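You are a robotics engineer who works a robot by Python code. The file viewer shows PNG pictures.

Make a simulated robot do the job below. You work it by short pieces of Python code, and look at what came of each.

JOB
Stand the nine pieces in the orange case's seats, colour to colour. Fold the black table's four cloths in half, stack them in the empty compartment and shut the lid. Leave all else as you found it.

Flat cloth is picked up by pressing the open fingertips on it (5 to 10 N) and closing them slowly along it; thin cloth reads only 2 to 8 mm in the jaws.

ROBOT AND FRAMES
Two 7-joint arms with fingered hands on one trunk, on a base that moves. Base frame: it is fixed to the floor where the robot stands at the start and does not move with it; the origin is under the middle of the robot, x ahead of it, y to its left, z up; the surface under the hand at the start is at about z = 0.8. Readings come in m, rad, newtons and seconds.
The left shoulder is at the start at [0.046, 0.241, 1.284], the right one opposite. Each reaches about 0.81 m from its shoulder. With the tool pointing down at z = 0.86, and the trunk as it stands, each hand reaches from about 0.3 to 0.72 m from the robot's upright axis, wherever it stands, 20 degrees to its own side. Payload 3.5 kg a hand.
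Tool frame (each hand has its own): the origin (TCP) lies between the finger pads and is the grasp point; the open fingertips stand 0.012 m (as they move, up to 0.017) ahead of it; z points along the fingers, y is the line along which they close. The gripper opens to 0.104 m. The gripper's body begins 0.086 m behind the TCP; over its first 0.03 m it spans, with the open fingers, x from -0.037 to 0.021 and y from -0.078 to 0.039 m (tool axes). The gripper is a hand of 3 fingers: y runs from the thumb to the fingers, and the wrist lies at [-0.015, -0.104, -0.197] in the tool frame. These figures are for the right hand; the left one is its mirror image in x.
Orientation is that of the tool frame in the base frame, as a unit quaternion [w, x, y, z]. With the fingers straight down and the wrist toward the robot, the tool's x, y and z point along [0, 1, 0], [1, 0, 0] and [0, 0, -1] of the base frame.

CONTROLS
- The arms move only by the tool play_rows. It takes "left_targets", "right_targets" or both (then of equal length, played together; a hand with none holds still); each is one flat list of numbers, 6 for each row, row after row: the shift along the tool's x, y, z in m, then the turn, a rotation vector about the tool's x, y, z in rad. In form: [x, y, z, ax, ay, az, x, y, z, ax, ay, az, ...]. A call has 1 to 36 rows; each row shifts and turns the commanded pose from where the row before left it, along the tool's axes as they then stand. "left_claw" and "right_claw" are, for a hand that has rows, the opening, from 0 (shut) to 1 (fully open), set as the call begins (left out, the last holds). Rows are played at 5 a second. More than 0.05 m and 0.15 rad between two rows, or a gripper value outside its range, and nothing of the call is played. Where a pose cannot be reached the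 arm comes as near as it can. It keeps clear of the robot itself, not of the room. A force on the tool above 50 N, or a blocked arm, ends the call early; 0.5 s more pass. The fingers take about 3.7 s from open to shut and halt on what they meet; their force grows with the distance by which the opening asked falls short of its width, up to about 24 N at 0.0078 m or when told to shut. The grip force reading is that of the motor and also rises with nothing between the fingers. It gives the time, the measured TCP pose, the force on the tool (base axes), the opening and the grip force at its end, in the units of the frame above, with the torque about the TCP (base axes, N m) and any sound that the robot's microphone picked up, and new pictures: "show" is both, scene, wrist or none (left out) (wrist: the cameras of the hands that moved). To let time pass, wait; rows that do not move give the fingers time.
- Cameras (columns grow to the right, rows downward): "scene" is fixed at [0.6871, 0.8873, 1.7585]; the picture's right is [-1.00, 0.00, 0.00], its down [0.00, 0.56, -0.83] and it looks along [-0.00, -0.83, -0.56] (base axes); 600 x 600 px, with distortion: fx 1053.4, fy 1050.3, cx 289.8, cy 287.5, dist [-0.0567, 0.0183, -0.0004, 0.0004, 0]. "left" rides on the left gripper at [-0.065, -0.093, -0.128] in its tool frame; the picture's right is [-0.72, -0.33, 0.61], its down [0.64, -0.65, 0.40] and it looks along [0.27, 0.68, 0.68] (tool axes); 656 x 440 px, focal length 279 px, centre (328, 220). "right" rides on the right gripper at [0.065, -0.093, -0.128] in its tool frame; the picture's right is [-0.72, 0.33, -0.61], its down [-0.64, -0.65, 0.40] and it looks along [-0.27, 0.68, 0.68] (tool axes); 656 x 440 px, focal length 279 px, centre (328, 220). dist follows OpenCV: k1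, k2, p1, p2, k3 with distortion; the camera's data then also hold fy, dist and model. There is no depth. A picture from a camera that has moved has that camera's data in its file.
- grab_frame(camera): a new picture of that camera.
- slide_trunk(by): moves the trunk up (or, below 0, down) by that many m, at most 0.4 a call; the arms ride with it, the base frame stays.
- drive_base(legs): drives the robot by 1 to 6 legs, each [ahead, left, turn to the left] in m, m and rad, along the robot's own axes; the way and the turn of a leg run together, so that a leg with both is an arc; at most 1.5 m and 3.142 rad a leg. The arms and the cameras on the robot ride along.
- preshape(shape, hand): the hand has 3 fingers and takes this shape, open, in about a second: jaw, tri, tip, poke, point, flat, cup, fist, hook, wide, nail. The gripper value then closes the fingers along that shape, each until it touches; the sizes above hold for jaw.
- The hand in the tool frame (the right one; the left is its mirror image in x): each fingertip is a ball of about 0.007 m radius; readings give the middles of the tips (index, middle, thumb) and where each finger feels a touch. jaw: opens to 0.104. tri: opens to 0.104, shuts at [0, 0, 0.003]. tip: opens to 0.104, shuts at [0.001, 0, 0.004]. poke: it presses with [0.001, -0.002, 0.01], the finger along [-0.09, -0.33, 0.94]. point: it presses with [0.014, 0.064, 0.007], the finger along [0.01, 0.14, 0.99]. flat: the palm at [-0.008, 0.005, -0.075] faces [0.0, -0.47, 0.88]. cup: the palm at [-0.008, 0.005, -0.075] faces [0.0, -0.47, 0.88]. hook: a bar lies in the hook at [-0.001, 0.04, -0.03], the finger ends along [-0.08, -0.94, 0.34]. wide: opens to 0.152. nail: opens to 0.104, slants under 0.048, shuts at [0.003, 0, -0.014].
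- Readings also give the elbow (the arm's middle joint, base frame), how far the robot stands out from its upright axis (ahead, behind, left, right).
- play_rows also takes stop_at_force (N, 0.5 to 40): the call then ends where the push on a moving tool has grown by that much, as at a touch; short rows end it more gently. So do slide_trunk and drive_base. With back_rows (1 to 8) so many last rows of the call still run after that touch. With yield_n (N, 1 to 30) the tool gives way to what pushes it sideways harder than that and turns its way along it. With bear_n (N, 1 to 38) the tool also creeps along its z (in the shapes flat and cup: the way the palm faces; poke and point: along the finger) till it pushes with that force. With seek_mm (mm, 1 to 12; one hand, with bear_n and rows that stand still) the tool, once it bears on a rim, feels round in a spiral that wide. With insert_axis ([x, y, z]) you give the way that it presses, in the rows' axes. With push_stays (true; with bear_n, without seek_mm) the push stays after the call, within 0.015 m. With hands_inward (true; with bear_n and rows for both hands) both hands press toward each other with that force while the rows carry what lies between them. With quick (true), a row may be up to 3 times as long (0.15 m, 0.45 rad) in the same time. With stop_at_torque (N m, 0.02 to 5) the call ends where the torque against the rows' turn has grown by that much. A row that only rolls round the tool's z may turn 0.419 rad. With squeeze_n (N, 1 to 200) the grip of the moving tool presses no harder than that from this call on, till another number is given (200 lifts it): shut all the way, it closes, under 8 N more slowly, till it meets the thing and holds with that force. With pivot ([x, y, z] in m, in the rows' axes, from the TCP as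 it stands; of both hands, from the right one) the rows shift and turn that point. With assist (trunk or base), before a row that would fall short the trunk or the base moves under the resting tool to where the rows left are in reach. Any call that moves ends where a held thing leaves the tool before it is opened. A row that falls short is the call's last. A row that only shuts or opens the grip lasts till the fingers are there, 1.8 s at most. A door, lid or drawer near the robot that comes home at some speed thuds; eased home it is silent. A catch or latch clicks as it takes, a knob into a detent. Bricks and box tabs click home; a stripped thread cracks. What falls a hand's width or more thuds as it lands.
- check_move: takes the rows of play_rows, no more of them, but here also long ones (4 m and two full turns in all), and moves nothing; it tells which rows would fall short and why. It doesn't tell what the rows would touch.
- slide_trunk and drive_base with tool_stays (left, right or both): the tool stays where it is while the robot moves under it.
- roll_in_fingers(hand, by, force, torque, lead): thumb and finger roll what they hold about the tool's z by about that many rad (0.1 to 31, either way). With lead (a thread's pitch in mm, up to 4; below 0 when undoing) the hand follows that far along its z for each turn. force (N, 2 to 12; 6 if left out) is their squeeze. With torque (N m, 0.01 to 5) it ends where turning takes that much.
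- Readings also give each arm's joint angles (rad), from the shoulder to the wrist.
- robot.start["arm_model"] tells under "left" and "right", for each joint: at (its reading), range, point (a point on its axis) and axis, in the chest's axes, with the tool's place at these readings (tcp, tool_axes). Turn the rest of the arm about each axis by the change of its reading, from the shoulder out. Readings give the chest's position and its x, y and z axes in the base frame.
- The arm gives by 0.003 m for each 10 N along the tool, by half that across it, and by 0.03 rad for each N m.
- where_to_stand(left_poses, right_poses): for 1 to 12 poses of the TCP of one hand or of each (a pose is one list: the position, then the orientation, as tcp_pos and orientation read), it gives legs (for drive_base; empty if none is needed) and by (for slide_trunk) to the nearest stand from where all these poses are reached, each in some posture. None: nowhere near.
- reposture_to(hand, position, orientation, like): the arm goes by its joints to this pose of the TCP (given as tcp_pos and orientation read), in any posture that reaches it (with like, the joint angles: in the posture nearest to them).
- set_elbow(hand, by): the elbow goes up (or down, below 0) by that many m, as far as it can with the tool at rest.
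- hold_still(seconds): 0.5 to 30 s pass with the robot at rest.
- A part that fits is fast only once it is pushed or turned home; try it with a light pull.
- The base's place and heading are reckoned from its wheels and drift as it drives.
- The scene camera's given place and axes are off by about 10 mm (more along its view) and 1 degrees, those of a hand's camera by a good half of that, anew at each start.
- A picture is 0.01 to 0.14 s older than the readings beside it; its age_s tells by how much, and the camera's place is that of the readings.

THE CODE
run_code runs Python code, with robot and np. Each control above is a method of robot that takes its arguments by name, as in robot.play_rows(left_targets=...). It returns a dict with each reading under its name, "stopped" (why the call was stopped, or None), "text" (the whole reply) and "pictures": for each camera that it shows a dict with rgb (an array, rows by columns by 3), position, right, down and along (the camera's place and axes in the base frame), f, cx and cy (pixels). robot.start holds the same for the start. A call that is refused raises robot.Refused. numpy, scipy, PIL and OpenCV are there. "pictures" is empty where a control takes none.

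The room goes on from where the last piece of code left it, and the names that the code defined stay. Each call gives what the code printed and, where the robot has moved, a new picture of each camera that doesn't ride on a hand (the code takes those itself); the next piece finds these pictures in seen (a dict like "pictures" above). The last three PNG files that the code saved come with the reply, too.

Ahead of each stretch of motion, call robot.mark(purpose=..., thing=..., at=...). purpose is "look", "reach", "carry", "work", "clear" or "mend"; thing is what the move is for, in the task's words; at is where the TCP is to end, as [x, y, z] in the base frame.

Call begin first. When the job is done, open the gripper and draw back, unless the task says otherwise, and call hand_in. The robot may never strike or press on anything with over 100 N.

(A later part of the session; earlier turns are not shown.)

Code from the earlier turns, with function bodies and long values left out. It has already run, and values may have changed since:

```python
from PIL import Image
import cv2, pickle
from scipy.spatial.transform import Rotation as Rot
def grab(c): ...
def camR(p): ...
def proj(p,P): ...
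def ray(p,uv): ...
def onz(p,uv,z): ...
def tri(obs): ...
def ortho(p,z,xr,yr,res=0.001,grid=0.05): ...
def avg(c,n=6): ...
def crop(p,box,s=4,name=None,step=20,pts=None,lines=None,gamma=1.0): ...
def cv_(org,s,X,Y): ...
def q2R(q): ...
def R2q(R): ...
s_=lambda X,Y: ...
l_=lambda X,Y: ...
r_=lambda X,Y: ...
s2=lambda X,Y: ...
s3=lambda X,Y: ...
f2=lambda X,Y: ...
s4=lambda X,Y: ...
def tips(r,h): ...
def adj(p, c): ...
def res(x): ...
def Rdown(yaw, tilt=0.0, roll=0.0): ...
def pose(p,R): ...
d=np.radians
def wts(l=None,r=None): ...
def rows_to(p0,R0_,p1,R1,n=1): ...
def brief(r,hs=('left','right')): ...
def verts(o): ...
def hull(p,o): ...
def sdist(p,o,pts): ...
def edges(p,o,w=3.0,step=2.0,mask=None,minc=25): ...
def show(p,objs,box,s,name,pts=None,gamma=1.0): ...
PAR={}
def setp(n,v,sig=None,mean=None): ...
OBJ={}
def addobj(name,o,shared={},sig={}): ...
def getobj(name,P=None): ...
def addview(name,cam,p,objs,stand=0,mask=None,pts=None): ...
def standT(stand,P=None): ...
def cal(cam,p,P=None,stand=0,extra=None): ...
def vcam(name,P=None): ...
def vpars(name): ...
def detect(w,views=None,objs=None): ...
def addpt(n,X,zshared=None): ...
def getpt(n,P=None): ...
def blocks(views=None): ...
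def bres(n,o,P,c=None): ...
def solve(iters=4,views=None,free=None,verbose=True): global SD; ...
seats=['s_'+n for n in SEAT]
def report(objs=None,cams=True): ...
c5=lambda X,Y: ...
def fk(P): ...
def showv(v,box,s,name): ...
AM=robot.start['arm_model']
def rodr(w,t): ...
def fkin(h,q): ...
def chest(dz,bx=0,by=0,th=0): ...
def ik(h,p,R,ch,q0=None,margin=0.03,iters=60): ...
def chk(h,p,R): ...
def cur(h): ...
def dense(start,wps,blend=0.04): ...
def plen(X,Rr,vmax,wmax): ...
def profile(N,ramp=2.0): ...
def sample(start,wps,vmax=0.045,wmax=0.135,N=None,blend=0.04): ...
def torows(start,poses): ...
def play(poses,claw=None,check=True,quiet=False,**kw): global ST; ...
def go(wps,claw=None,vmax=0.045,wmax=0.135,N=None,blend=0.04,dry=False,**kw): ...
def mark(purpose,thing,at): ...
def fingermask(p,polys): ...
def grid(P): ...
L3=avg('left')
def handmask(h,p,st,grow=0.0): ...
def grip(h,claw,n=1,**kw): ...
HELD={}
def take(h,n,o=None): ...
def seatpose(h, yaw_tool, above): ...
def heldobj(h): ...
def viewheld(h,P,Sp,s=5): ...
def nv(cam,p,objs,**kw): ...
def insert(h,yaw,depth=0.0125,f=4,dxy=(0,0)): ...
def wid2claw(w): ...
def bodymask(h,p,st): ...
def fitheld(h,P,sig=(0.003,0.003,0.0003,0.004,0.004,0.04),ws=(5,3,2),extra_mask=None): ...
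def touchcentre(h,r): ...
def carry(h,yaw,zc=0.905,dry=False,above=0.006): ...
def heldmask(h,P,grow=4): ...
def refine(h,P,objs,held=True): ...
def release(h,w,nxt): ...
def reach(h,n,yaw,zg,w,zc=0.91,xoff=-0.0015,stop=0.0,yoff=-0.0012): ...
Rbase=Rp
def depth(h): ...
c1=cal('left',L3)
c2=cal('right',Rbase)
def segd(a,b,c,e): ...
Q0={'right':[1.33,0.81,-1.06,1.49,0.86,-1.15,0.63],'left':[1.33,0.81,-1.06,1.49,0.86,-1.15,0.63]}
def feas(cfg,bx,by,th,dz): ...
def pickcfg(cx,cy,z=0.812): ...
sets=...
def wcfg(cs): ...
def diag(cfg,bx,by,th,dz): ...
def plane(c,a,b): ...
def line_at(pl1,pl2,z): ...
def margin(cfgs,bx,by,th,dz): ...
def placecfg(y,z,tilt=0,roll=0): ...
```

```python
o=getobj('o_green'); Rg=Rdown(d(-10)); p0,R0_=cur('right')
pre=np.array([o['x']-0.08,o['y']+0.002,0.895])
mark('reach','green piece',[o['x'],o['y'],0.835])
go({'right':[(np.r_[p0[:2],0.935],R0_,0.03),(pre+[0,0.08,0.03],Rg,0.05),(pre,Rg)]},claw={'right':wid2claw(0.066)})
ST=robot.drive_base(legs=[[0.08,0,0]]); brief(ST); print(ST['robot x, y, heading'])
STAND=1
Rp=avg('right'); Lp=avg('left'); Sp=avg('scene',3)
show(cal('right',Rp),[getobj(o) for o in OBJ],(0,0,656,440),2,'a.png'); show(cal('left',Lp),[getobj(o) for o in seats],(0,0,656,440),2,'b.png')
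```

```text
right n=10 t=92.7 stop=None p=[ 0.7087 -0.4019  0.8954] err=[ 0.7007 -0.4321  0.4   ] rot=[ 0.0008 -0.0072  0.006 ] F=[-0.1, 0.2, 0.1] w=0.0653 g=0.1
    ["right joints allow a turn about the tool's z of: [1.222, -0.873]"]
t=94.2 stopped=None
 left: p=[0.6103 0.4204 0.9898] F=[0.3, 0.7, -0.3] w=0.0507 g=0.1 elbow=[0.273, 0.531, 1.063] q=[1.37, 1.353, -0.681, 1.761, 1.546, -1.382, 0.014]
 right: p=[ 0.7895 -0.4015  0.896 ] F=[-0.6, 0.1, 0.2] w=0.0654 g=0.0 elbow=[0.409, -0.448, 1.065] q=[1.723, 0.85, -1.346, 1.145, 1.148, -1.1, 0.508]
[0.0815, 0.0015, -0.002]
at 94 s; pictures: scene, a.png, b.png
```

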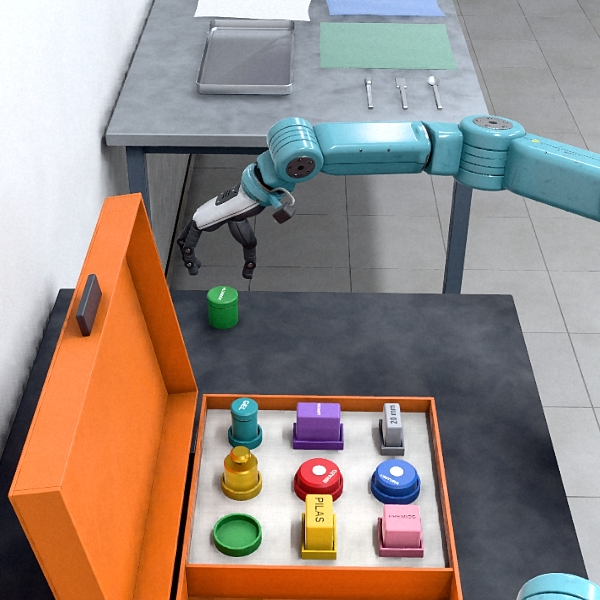

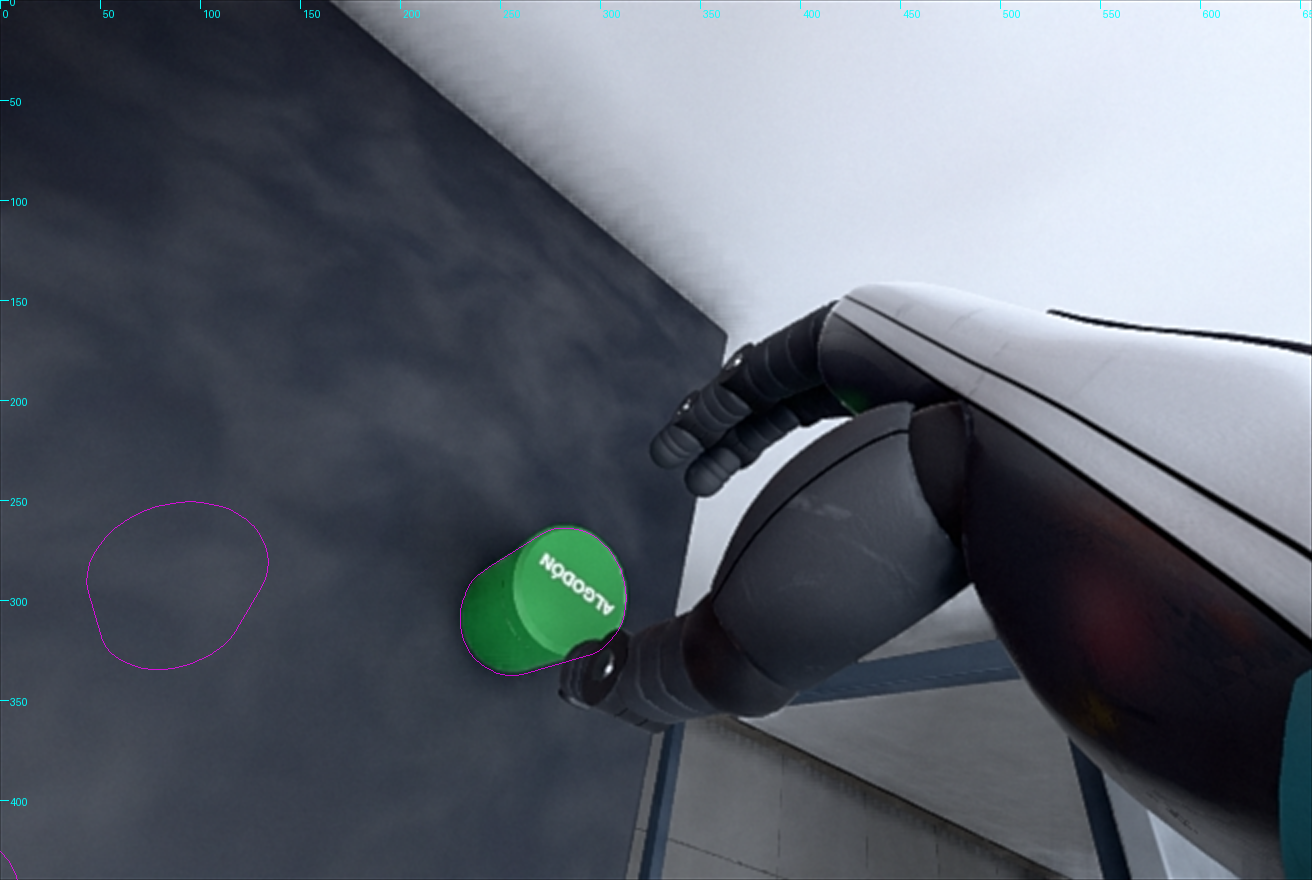

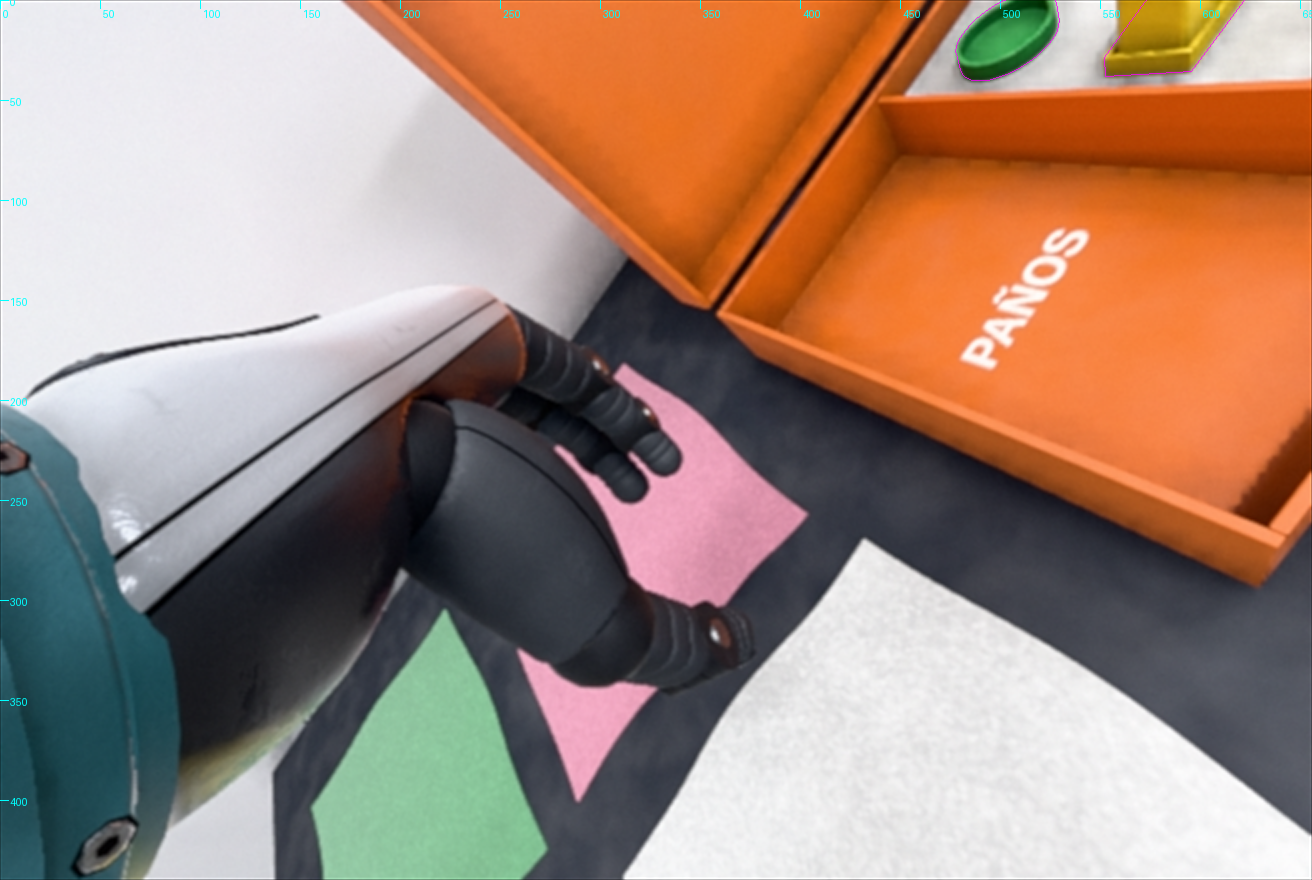

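```python
Lpark2=Lp
n1=nv('right',Rp,['o_green'],mask=bodymask('right',Rp,ST)); n2=nv('left',Lp,['s_green'])
for w in (3,2): detect(w,[n1,n2]); solve(2,verbose=False)
print([round(PAR[f'st1.{i}'],5) for i in range(3)],[round(SD[f'st1.{i}'],5) for i in range(3)])
def W2O(P):
    R,t=standT(STAND); return (np.asarray(P,float)-t)@R
def og(n):
    o=getobj(n); o['x'],o['y'],_=W2O([o['x'],o['y'],0])
    if 'yaw' in o: o['yaw']-=PAR[f'st{STAND}.2']
    return o
def seatpose(h,yaw_tool,above):
    H=HELD[h]; s=og('s_'+H['n']); Rt=Rdown(yaw_tool)
    Ro=Rt@H['R']; oy=np.arctan2(Ro[1,0],Ro[0,0]); Rt=Rot.from_euler('z',oy).as_matrix()@H['R'].T
    return np.array([s['x'],s['y'],s['z']+s['h']+above])-Rt@H['t'],Rt
o=og('o_green'); pg=np.array([o['x'],o['y'],o['z']+0.033])-Rg@np.array([-0.002,-0.001,0])
mark('reach','green piece',pg)
go({'right':[(pg+[0,0,0.035],Rg,0.01),(pg,Rg)]},vmax=0.02)
grip('right',0.0,squeeze_n=12); take('right','green',o)
Rp=avg('right',4); fitheld('right',Rp); print(touchcentre('right',0.0225))
ph,Rh=seatpose('right',d(18),0.006); p0,R0_=cur('right')
w=[(np.r_[p0[:2]+[-0.01,0],0.95],R0_,0.05),([0.735,-0.2,0.955],Rdown(d(5)),0.08),(np.r_[ph[:2],0.955],Rh,0.03),(ph,Rh)]
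mark('carry','green piece',ph); go({'right':w})
Rp=avg('right'); Sp=avg('scene')
refine('right',Rp,['s_green']); print([round(PAR[f'st1.{i}'],5) for i in range(3)])
fitheld('right',Rp,sig=(0.001,0.001,0.0003,0.004,0.004,0.02),ws=(2.5,2))
viewheld('right',Rp,Sp)
```

```text
[np.float64(-0.0007), np.float64(0.00041), np.float64(-0.001)] [np.float64(0.00084), np.float64(0.00193), np.float64(0.00247)]
right n=5 t=95.5 stop=None p=[ 0.7911 -0.4011  0.8325] err=[ 0.6774  0.2238 -0.4547] rot=[-0.0028  0.0002 -0.004 ] F=[0.1, 0.1, 0.4] w=0.0654 g=0.2
    ["right joints allow a turn about the tool's z of: [1.222, -0.698]"]
right n=1 t=97.6 stop=None p=[ 0.791  -0.4011  0.8326] err=[-0.1  0.   0.1] rot=[0. 0. 0.] F=[0.1, 0.2, 0.4] w=0.0375 g=8.6
    ['left_mean force: [0.31, 0.43, -0.26]', 'right_mean force: [0.01, 0.14, 0.35]', 'right_touch: [[0.0048, 0.0193, 0.0045], [-0.0103, 0.0196, 0.004], [-0.0005, -0.0235, 0.0028]]', "right joints allow a turn about the tool's z of: [1.222, -0.698]"]
held offset [-0.0022 -0.0015  0.0327] touch [[0.0048, 0.0193, 0.0045], [-0.0103, 0.0196, 0.004], [-0.0005, -0.0235, 0.0028]]
fit shift mm [-0.2404  0.4275 -0.066 ] rot [ 0.0012 -0.0011  0.0077] bias 0.14 n 49 med 0.15 t [-0.0025 -0.0011  0.0326]
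[-0.0034 -0.0015]
right n=16 t=101.3 stop=None p=[0.7459 0.0687 0.8907] err=[-1.2884 -0.4     2.0462] rot=[ 0.0049 -0.0032  0.0052] F=[-0.1, 0.0, -0.3] w=0.0369 g=8.4
    ['right_touch: [[0.0051, 0.0183, 0.0041], [-0.0106, 0.0189, 0.0024], [0.0002, -0.0224, 0.0029]]', "right joints allow a turn about the tool's z of: [0.873, -0.873]"]
view corr [-0. -0.  0. -0.  0.  0.] {'s_green': (44, 0.06)}
[np.float64(-0.00072), np.float64(0.00036), np.float64(-0.00093)]
fit shift mm [-0.142  -0.7749  0.0001] rot [ 0.0013 -0.0015  0.0046] bias -0.04 n 28 med 0.19 t [-0.0026 -0.0019  0.0326]
at 101 s; pictures: scene, a.png
```

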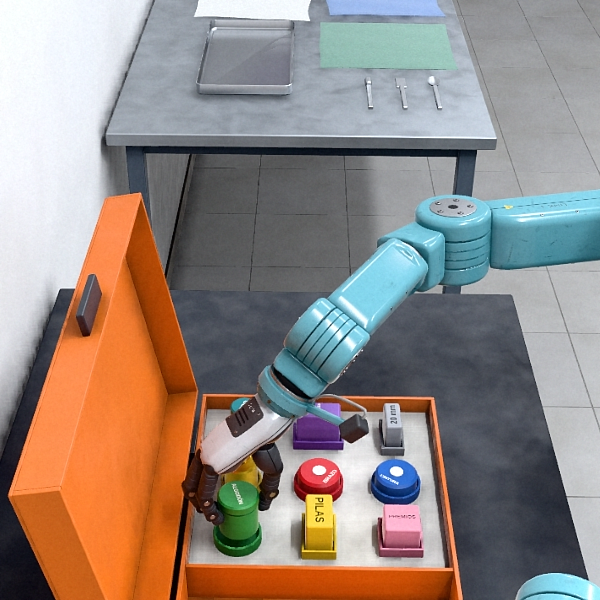

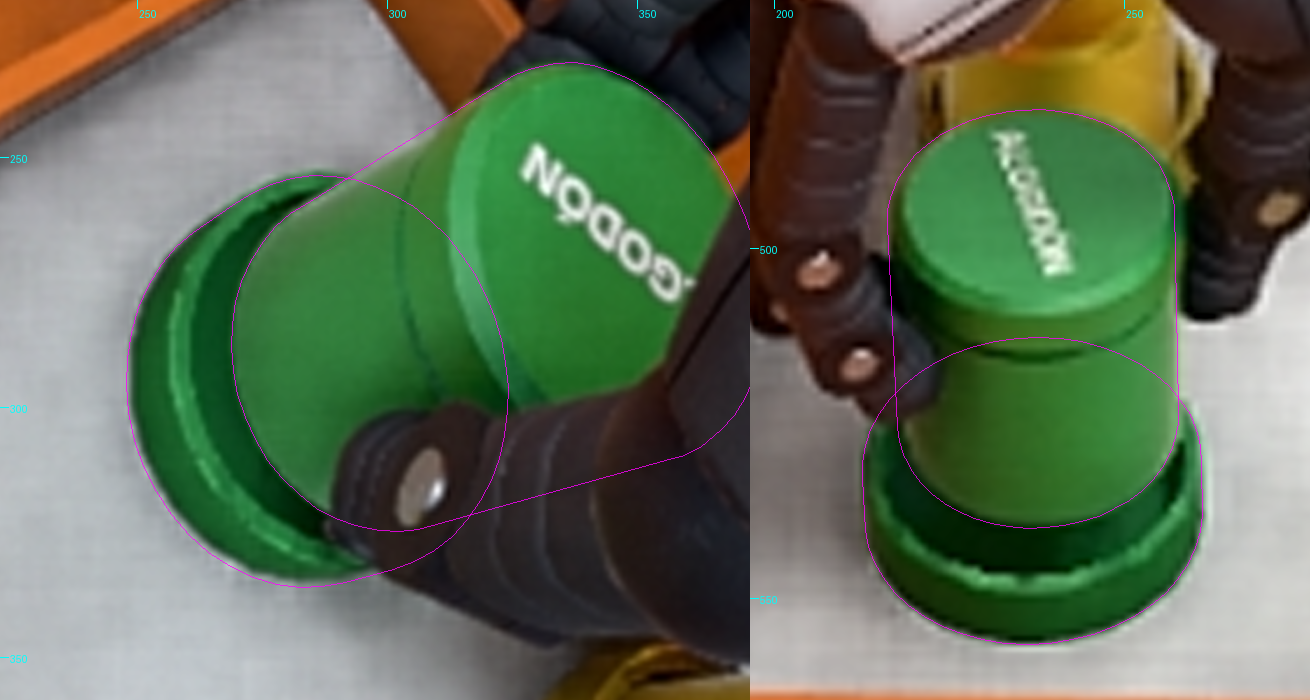

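```python
insert('right',d(18),depth=0.011,f=3.5)
assert depth('right')>0.007
release('right',0.055,None)
mark('clear','green piece',cur('right')[0]+[0,0,0.05])
ST=robot.slide_trunk(by=0.05); brief(ST); print(ST['chest position'],ST['trunk travel left (down, up)'])
Sp=avg('scene',4); Rp=avg('right',4)
crop(Sp,(170,380,470,600),4,'a.png',50); crop(Rp,(0,0,656,440),2,'b.png',50)
```

```text
correction mm [ 1.9815  0.7177 -4.0312]
right n=5 t=103.1 stop=stopped in row 5 (right hand): the force on the tool changed by as much as was asked; the commanded pose now lies on the row's line, as far along as the tool got p=[0.7475 0.0697 0.874 ] err=[-0.3815  0.2823  2.3312] rot=[ 0.0026  0.0003 -0.0032] F=[-0.1, 0.2, 1.5] w=0.0366 g=9.6
    ['right_touch: [[0.0052, 0.0187, 0.0039], [-0.0102, 0.019, 0.0026], [-0.0013, -0.0224, 0.004]]', "right joints allow a turn about the tool's z of: [0.698, -0.873]", "stopped in row 5 (right hand): the force on the tool changed by as much as was asked; the commanded pose now lies on the row's line, as far along as the tool got"]
bottom under rim mm 8.7 off [0.2527 0.7032] [[0.0052, 0.0187, 0.0039], [-0.0102, 0.019, 0.0026], [-0.0013, -0.0224, 0.004]]
right n=1 t=104.6 stop=None p=[0.7475 0.0697 0.8737] err=[ 0.   0.  -0.3] rot=[ 0.0004 -0.0028 -0.    ] F=[-0.1, 0.2, 0.5] w=0.0539 g=0.2
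    ['left_mean force: [0.23, 0.29, 0.13]', 'right_mean force: [-0.07, 0.18, 1.0]', "right joints allow a turn about the tool's z of: [0.698, -0.873]"]
t=105.8 stopped=None
 left: p=[0.6118 0.4201 1.0382] F=[0.0, 0.1, 0.3] w=0.0507 g=0.0 elbow=[0.289, 0.515, 1.079] q=[1.143, 1.173, -0.384, 1.689, 1.393, -1.532, -0.026]
 right: p=[0.7479 0.0692 0.9217] F=[-0.3, 0.3, 0.1] w=0.0538 g=0.0 elbow=[0.453, -0.164, 1.055] q=[1.438, -0.183, -0.887, 0.88, 0.508, -1.302, 0.513]
[0.1511, 0.0002, 1.1351] [-0.228, 0.526]
at 106 s; pictures: scene, a.png, b.png
```

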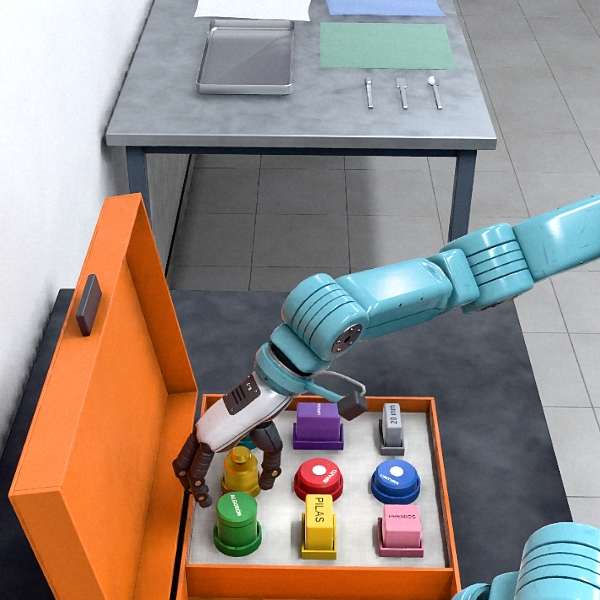

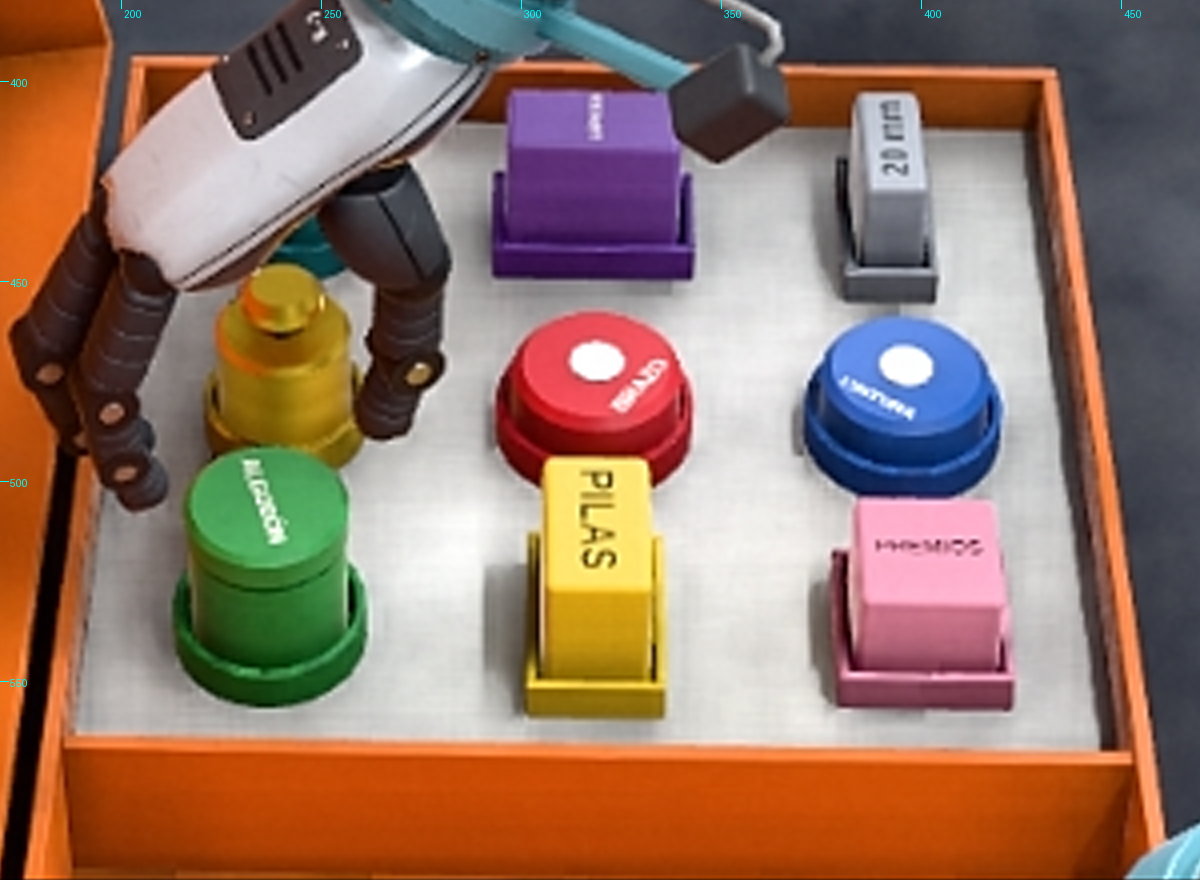

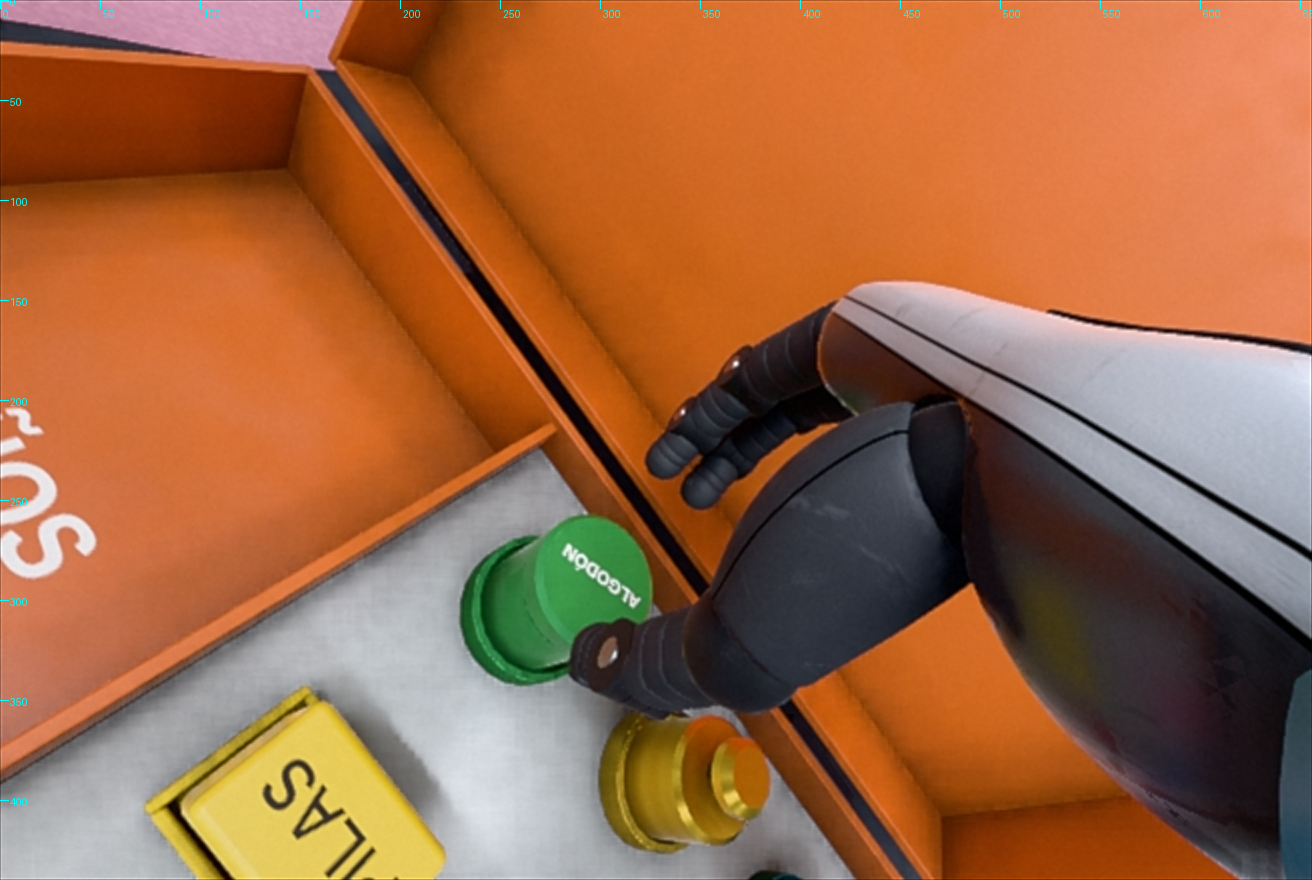

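```python
Rcomp=Rp
w={'right':[(cur('right')[0]+[-0.02,0,0.03],cur('right')[1],0.02),([0.515,-0.105,0.975],Rdown(d(8)))],'left':[([0.515,0.105,0.975],Rdown(d(-8)))]}
go(w,dry=True)
for h in w: print(ik(h,w[h][-1][0],w[h][-1][1],chest(-0.15,0.0815),ST[h+'_joint angles']))
```

```text
10 every row is in reach
left fingertips at the last pose, as now bent (base frame): [[0.545, 0.095, 0.972], [0.547, 0.112, 0.972], [0.48, 0.11, 0.973]]
right fingertips at the last pose, as now bent (base frame): [[0.548, -0.094, 0.973], [0.55, -0.111, 0.974], [0.48, -0.11, 0.974]]
(array([ 1.3649,  0.5594, -0.9786,  2.3964,  0.8785, -1.9771,  1.2762]), np.float64(1.9565701992386482e-05), array([ 0.4262, -0.3804,  1.0391]))
(array([ 1.3774,  0.5662, -0.9913,  2.3967,  0.8861, -1.9672,  1.2858]), np.float64(6.0547667717157154e-05), array([0.4265, 0.382 , 1.0423]))
at 106 s; pictures: scene
```

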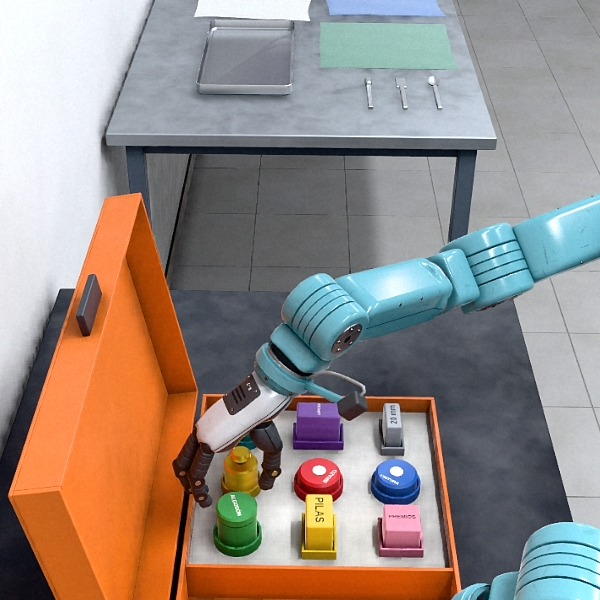

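```python
mark('reach','white cloth',[0.52,0.41,0.812])
go(w)
def drive_to(x,y,th):
    global ST,STAND
    bx,by,bt=ST['robot x, y, heading']; dth=th-bt
    v=Rot.from_euler('z',-bt).apply([x-bx,y-by,0])[:2]
    # arc: the way and the turn run together
    if abs(dth)>1e-3:
        V=np.array([[np.sin(dth),-(1-np.cos(dth))],[1-np.cos(dth),np.sin(dth)]])/dth; v=np.linalg.solve(V,v)
    ST=robot.drive_base(legs=[[float(v[0]),float(v[1]),float(dth)]]); STAND+=1
    for i in range(3): setp(f'st{STAND}.{i}',PAR[f'st{STAND-1}.{i}'],0.015)
    brief(ST); print(ST['robot x, y, heading'],'wanted',(x,y,round(th,3)))
drive_to(0.05,0.508,0)
Rp=avg('right'); Lp=avg('left'); Sp=avg('scene',3)
def both(Lp,Rp,name='a.png',s=1.5):
    a=crop(Lp,(0,0,656,440),s,None,50); b=crop(Rp,(0,0,656,440),s,None,50)
    im=Image.new('RGB',(a.width*2,a.height)); im.paste(a,(0,0)); im.paste(b,(a.width,0)); im.save(name)
def ortho2(Lp,Rp,z,xr,yr,res=0.001,name='b.png',grid=0.05):
    a=ortho(cal('left',Lp),z,xr,yr,res,grid); b=ortho(cal('right',Rp),z,xr,yr,res,grid)
    im=Image.new('RGB',(a.width*2+10,a.height)); im.paste(a,(0,0)); im.paste(b,(a.width+10,0)); im.save(name)
both(Lp,Rp); ortho2(Lp,Rp,0.801,(0.33,1.05),(0.1,0.95))
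```

```text
right n=10 t=108.4 stop=None p=[ 0.5149 -0.105   0.9775] err=[-0.1  0.   2.5] rot=[-0.0013 -0.0015  0.002 ] F=[0.1, 0.2, -0.4] w=0.0538 g=0.0
left n=10 t=108.4 stop=None p=[0.5137 0.1057 0.9762] err=[-1.3  0.7  1.2] rot=[ 0.003   0.0026 -0.002 ] F=[0.2, 0.3, -0.1] w=0.0507 g=0.0
    ["left joints allow a turn about the tool's z of: [4.189, -2.269]", "right joints allow a turn about the tool's z of: [2.269, -4.189]"]
t=111.5 stopped=None
 left: p=[0.4796 0.6221 0.9764] F=[0.1, 0.6, 0.1] w=0.0507 g=0.1 elbow=[0.387, 0.917, 1.087] q=[1.55, 0.642, -1.169, 2.384, 0.984, -1.824, 1.386]
 right: p=[0.4825 0.4116 0.9772] F=[-0.4, 0.1, -0.4] w=0.0538 g=0.1 elbow=[0.394, 0.112, 1.099] q=[1.604, 0.66, -1.222, 2.386, 1.0, -1.784, 1.412]
[0.0477, 0.5141, 0.011] wanted (0.05, 0.508, 0)
at 111 s; pictures: scene, a.png, b.png
```

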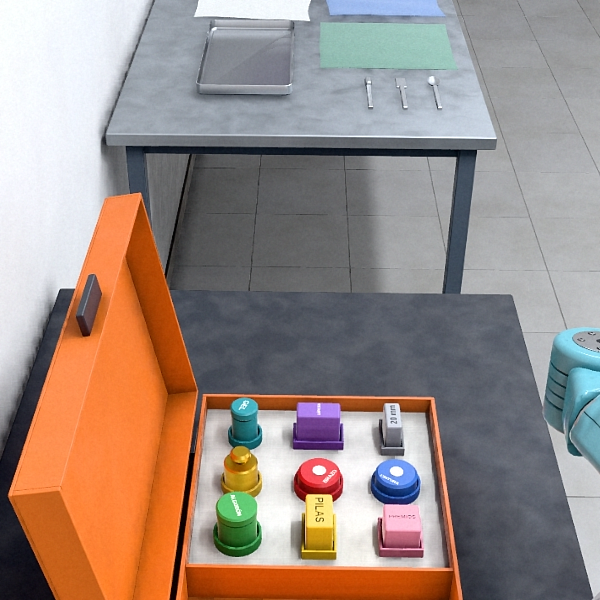

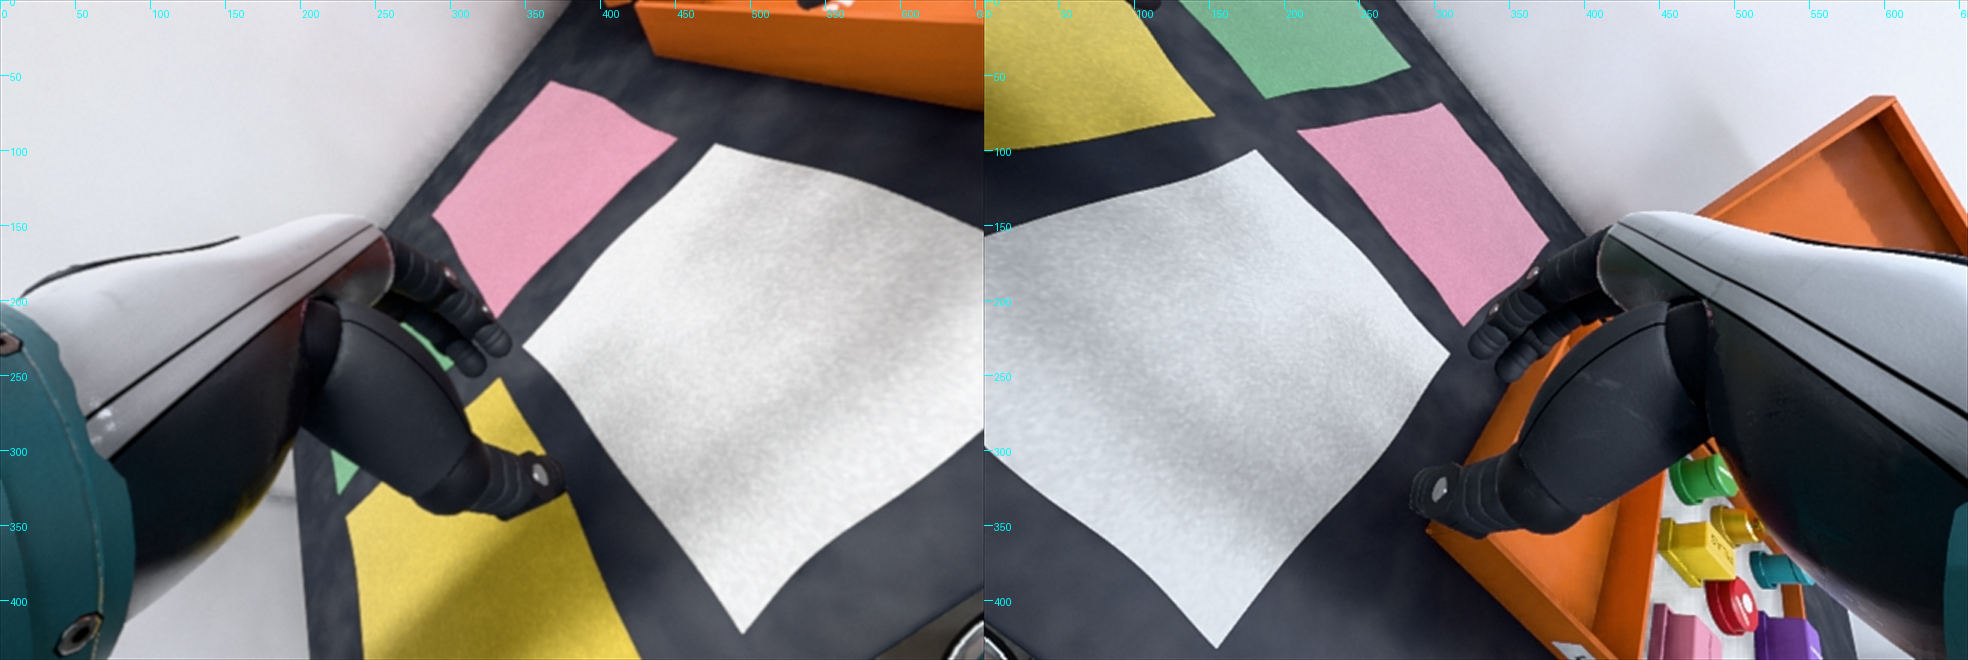

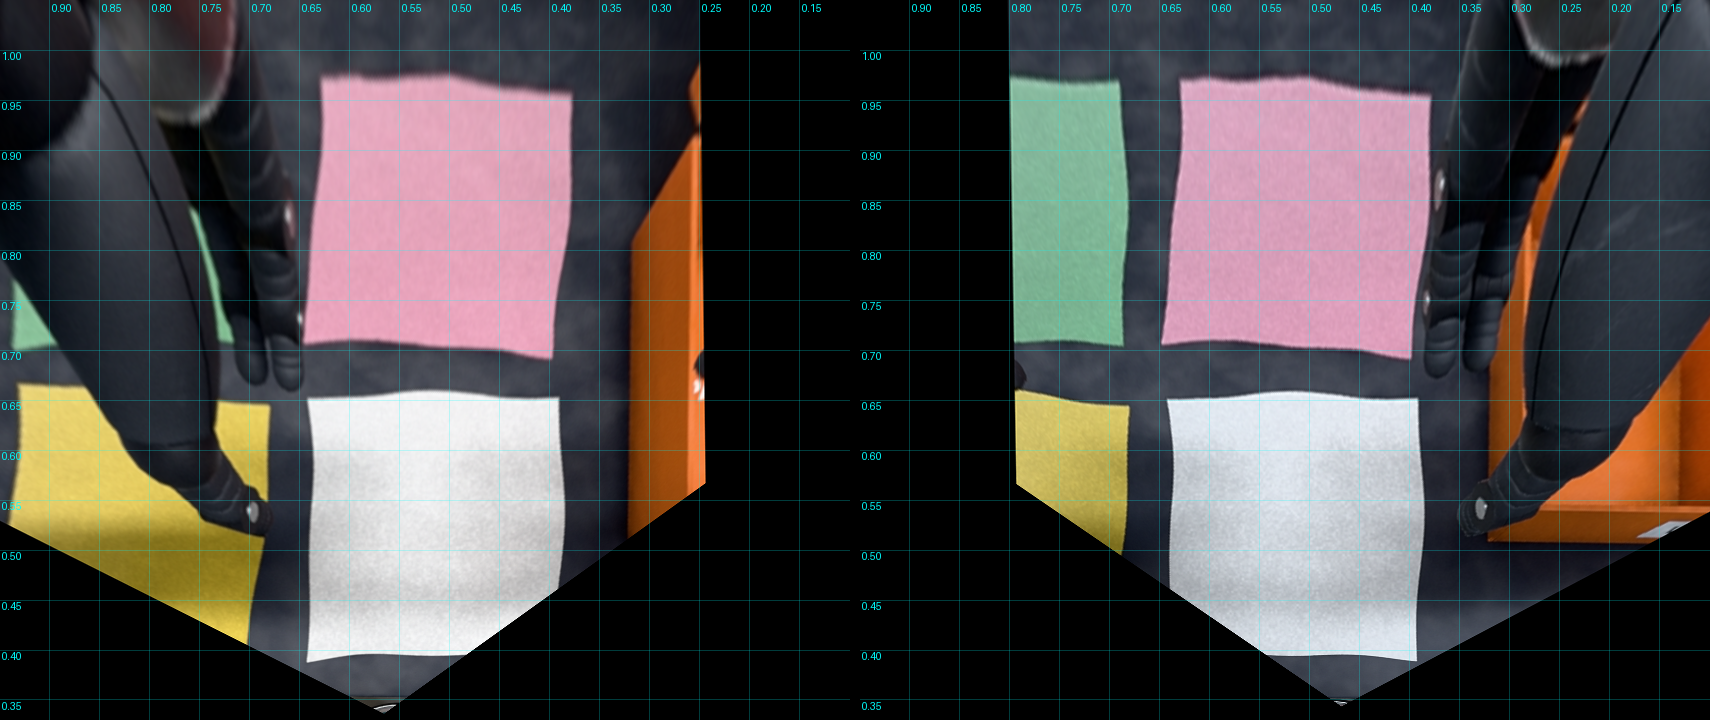

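```python
def orthoarr(c,z,xr,yr,res=0.001):
    xs=np.arange(xr[0],xr[1],res); ys=np.arange(yr[0],yr[1],res); X,Y=np.meshgrid(xs,ys,indexing='ij')
    uv=proj(c,np.c_[X.ravel(),Y.ravel(),np.full(X.size,z)]).astype(np.float32)
    U,V=uv[:,0].reshape(X.shape),uv[:,1].reshape(X.shape)
    return cv2.remap(c['rgb'],U,V,cv2.INTER_LINEAR),(U>1)&(U<654)&(V>1)&(V<438),xs,ys,U,V
def clothmask(Lp,Rp,cx,cy,thr=115):
    xr=(cx-0.17,cx+0.17); yr=(cy-0.16,cy+0.16); M=None
    for h,P in (('left',Lp),('right',Rp)):
        im,ok,xs,ys,U,V=orthoarr(cal(h,P),0.801,xr,yr)
        bm=cv2.remap(bodymask(h,P,ST).astype(np.uint8),U,V,cv2.INTER_NEAREST)>0
        m=(im[...,:2].max(-1)>thr)&ok&~bm; M=m if M is None else M|m
    n,lab=cv2.connectedComponents(cv2.morphologyEx(M.astype(np.uint8),cv2.MORPH_OPEN,np.ones((3,3))))
    m=lab==lab[len(xs)//2,len(ys)//2]
    return m,xs,ys
def midline(m,xs,ys,inset=0.027):
    I,J=np.nonzero(m); P=np.c_[xs[I],ys[J]]
    cs=[P[np.argmax(P@np.array(s))] for s in ((1,-1),(-1,-1),(-1,1),(1,1))]   # far-right, near-right, near-left, far-left
    e=(cs[2]+cs[3]-cs[0]-cs[1]); e/=np.linalg.norm(e); n=np.array([e[1],-e[0]]); c=P.mean(0)
    u=(P-c)@e; v=(P-c)@n
    k=np.abs(v)<0.01; lo,hi=np.percentile(u[k],[0.3,99.7]); out=[]
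    for uu in (lo+inset,hi-inset):
        k=np.abs(u-uu)<0.015; a,b=np.percentile(v[k],[0.5,99.5]); out.append(c+uu*e+(a+b)/2*n); print('span',round(b-a,4))
    print('corners',np.array(cs).round(4).tolist(),'area',m.sum()*1e-6,'len',hi-lo)
    return out,cs
m,xs,ys=clothmask(Lp,Rp,0.52,0.515); (pr,pl),cs=midline(m,xs,ys); print(pr,pl)
Wpics=(Lp,Rp)
mp,xs2,ys2=clothmask(Lp,Rp,0.835,0.513); print(midline(mp,xs2,ys2))
def pinchposes(pr,pl,z):
    e=pl-pr; yaw=np.arctan2(e[1],e[0])-np.pi/2; R=Rdown(yaw)
    return {'right':(np.r_[pr,z]-R@np.array([-0.001,-0.0005,0]),R),'left':(np.r_[pl,z]-R@np.array([0.001,-0.0005,0]),R)}
PP=pinchposes(pr,pl,0.8165)
w={h:[(p+[0,0,0.04],R,0.03),(p,R)] for h,(p,R) in PP.items()}
mark('reach','white cloth',PP['right'][0])
go(w,claw={h:wid2claw(0.048) for h in w},vmax=0.035)
print(ST['left_fingertips'],ST['right_fingertips'])
Rp=avg('right',3); Lp=avg('left',3); both(Lp,Rp)
```

```text
span 0.2591
span 0.2589
corners [[0.653, 0.392], [0.39, 0.394], [0.388, 0.643], [0.652, 0.643]] area 0.065717 len 0.2530221696419356
[0.5216 0.4139] [0.5235 0.613 ]
span 0.2641
span 0.2661
corners [[0.955, 0.379], [0.691, 0.4], [0.706, 0.648], [0.973, 0.629]] area 0.0677 len 0.25566929752268797
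([array([0.8257, 0.4086]), array([0.8418, 0.6096])], [array([0.955, 0.379]), array([0.691, 0.4  ]), array([0.706, 0.648]), array([0.973, 0.629])])
right n=7 t=113.9 stop=None p=[0.5228 0.4149 0.8165] err=[ 0.7328 -0.0165  0.    ] rot=[ 0.0042 -0.0014  0.0013] F=[-0.4, 0.4, 0.2] w=0.0465 g=0.1
left n=7 t=113.9 stop=None p=[0.524  0.613  0.8163] err=[ 0.0125  1.046  -0.2   ] rot=[ 0.0057 -0.     -0.0044] F=[0.6, 0.1, 0.6] w=0.0471 g=0.1
    ["left joints allow a turn about the tool's z of: [4.189, -1.571]", "right joints allow a turn about the tool's z of: [1.571, -4.189]"]
[[-0.0054, 0.0299, 0.0039], [0.0108, 0.0313, 0.004], [0.0007, -0.0305, 0.0033]] [[0.0056, 0.0312, 0.0044], [-0.011, 0.0303, 0.0044], [-0.0002, -0.0305, 0.0033]]
at 114 s; pictures: scene, a.png
```

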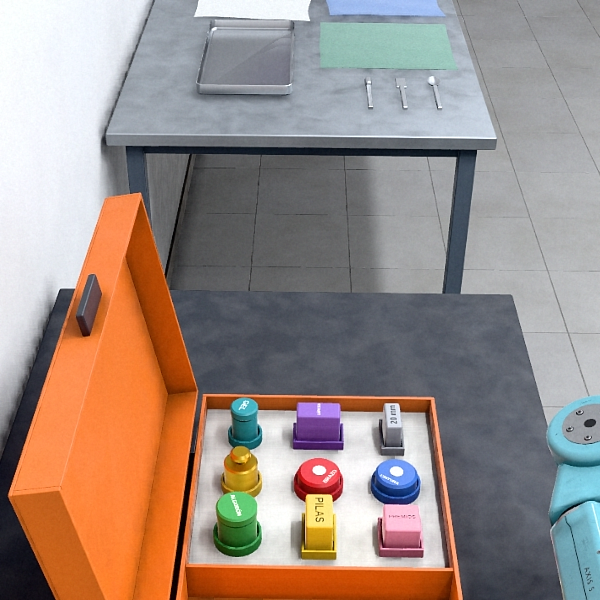

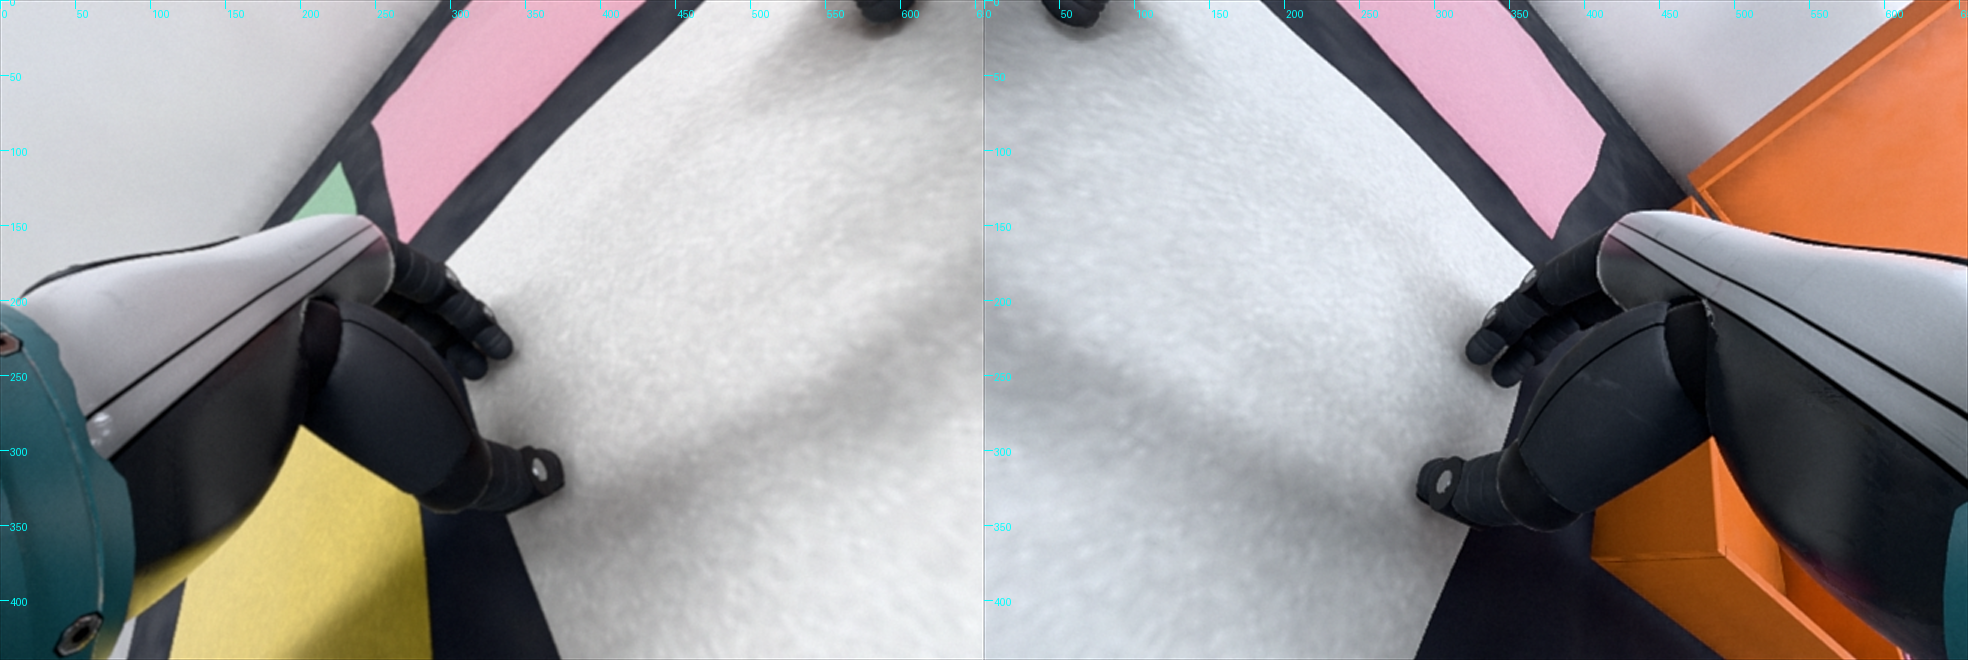

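```python
HS=('left','right')
def still(n): return {h:[cur(h)]*n for h in HS}
mark('work','white cloth',cur('right')[0]-[0,0,0.005])
play(still(5),check=False,bear_n=7)
play(still(9),claw={h:0 for h in HS},check=False,bear_n=7,squeeze_n=200)
print(ST['left_fingertips'],ST['right_fingertips'])
Rp=avg('right',3); Lp=avg('left',3); both(Lp,Rp)
```

```text
left n=5 t=115.2 stop=None p=[0.5247 0.6133 0.8121] err=[ 0.7  0.3 -4.2] rot=[-0.     -0.0028  0.0028] F=[-0.2, 0.7, 7.6] w=0.0472 g=0.1
right n=5 t=115.2 stop=None p=[0.5231 0.4151 0.8119] err=[ 0.3  0.2 -4.6] rot=[-0.0014 -0.0014 -0.    ] F=[-0.9, -0.5, 8.6] w=0.0473 g=0.1
    ['left_mean force: [0.08, 0.84, 4.8]', 'right_mean force: [-0.23, -0.19, 4.31]', "left joints allow a turn about the tool's z of: [4.189, -1.571]", "right joints allow a turn about the tool's z of: [1.571, -4.189]"]
left n=9 t=118.0 stop=stopped in row 1 (left hand): the held thing left the tool; the commanded pose is now the measured one p=[0.5241 0.6127 0.812 ] err=[-0.6 -0.6 -0.1] rot=[-0.0014  0.0014 -0.0028] F=[0.1, 2.1, 6.2] w=0.0043 g=0.1
right n=9 t=118.0 stop=stopped in row 1 (left hand): the held thing left the tool; the commanded pose is now the measured one p=[0.5232 0.4172 0.81  ] err=[ 0.1  2.1 -1.9] rot=[ 0.0042 -0.0071  0.0014] F=[0.3, 0.1, 1.2] w=0.0047 g=24.1
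    ['left_touch: [-, -, [-0.0018, -0.01, 0.0087]]', "left joints allow a turn about the tool's z of: [4.189, -1.571]", "right joints allow a turn about the tool's z of: [1.571, -4.189]", 'stopped in row 1 (left hand): the held thing left the tool; the commanded pose is now the measured one']
[[-0.0064, 0.0021, 0.0039], [0.011, 0.0159, 0.0036], [0.0018, -0.0092, 0.0036]] [[0.005, -0.0015, 0.0024], [-0.0108, 0.0057, 0.0012], [-0.0045, 0.0001, -0.0016]]
at 118 s; pictures: scene, a.png
```

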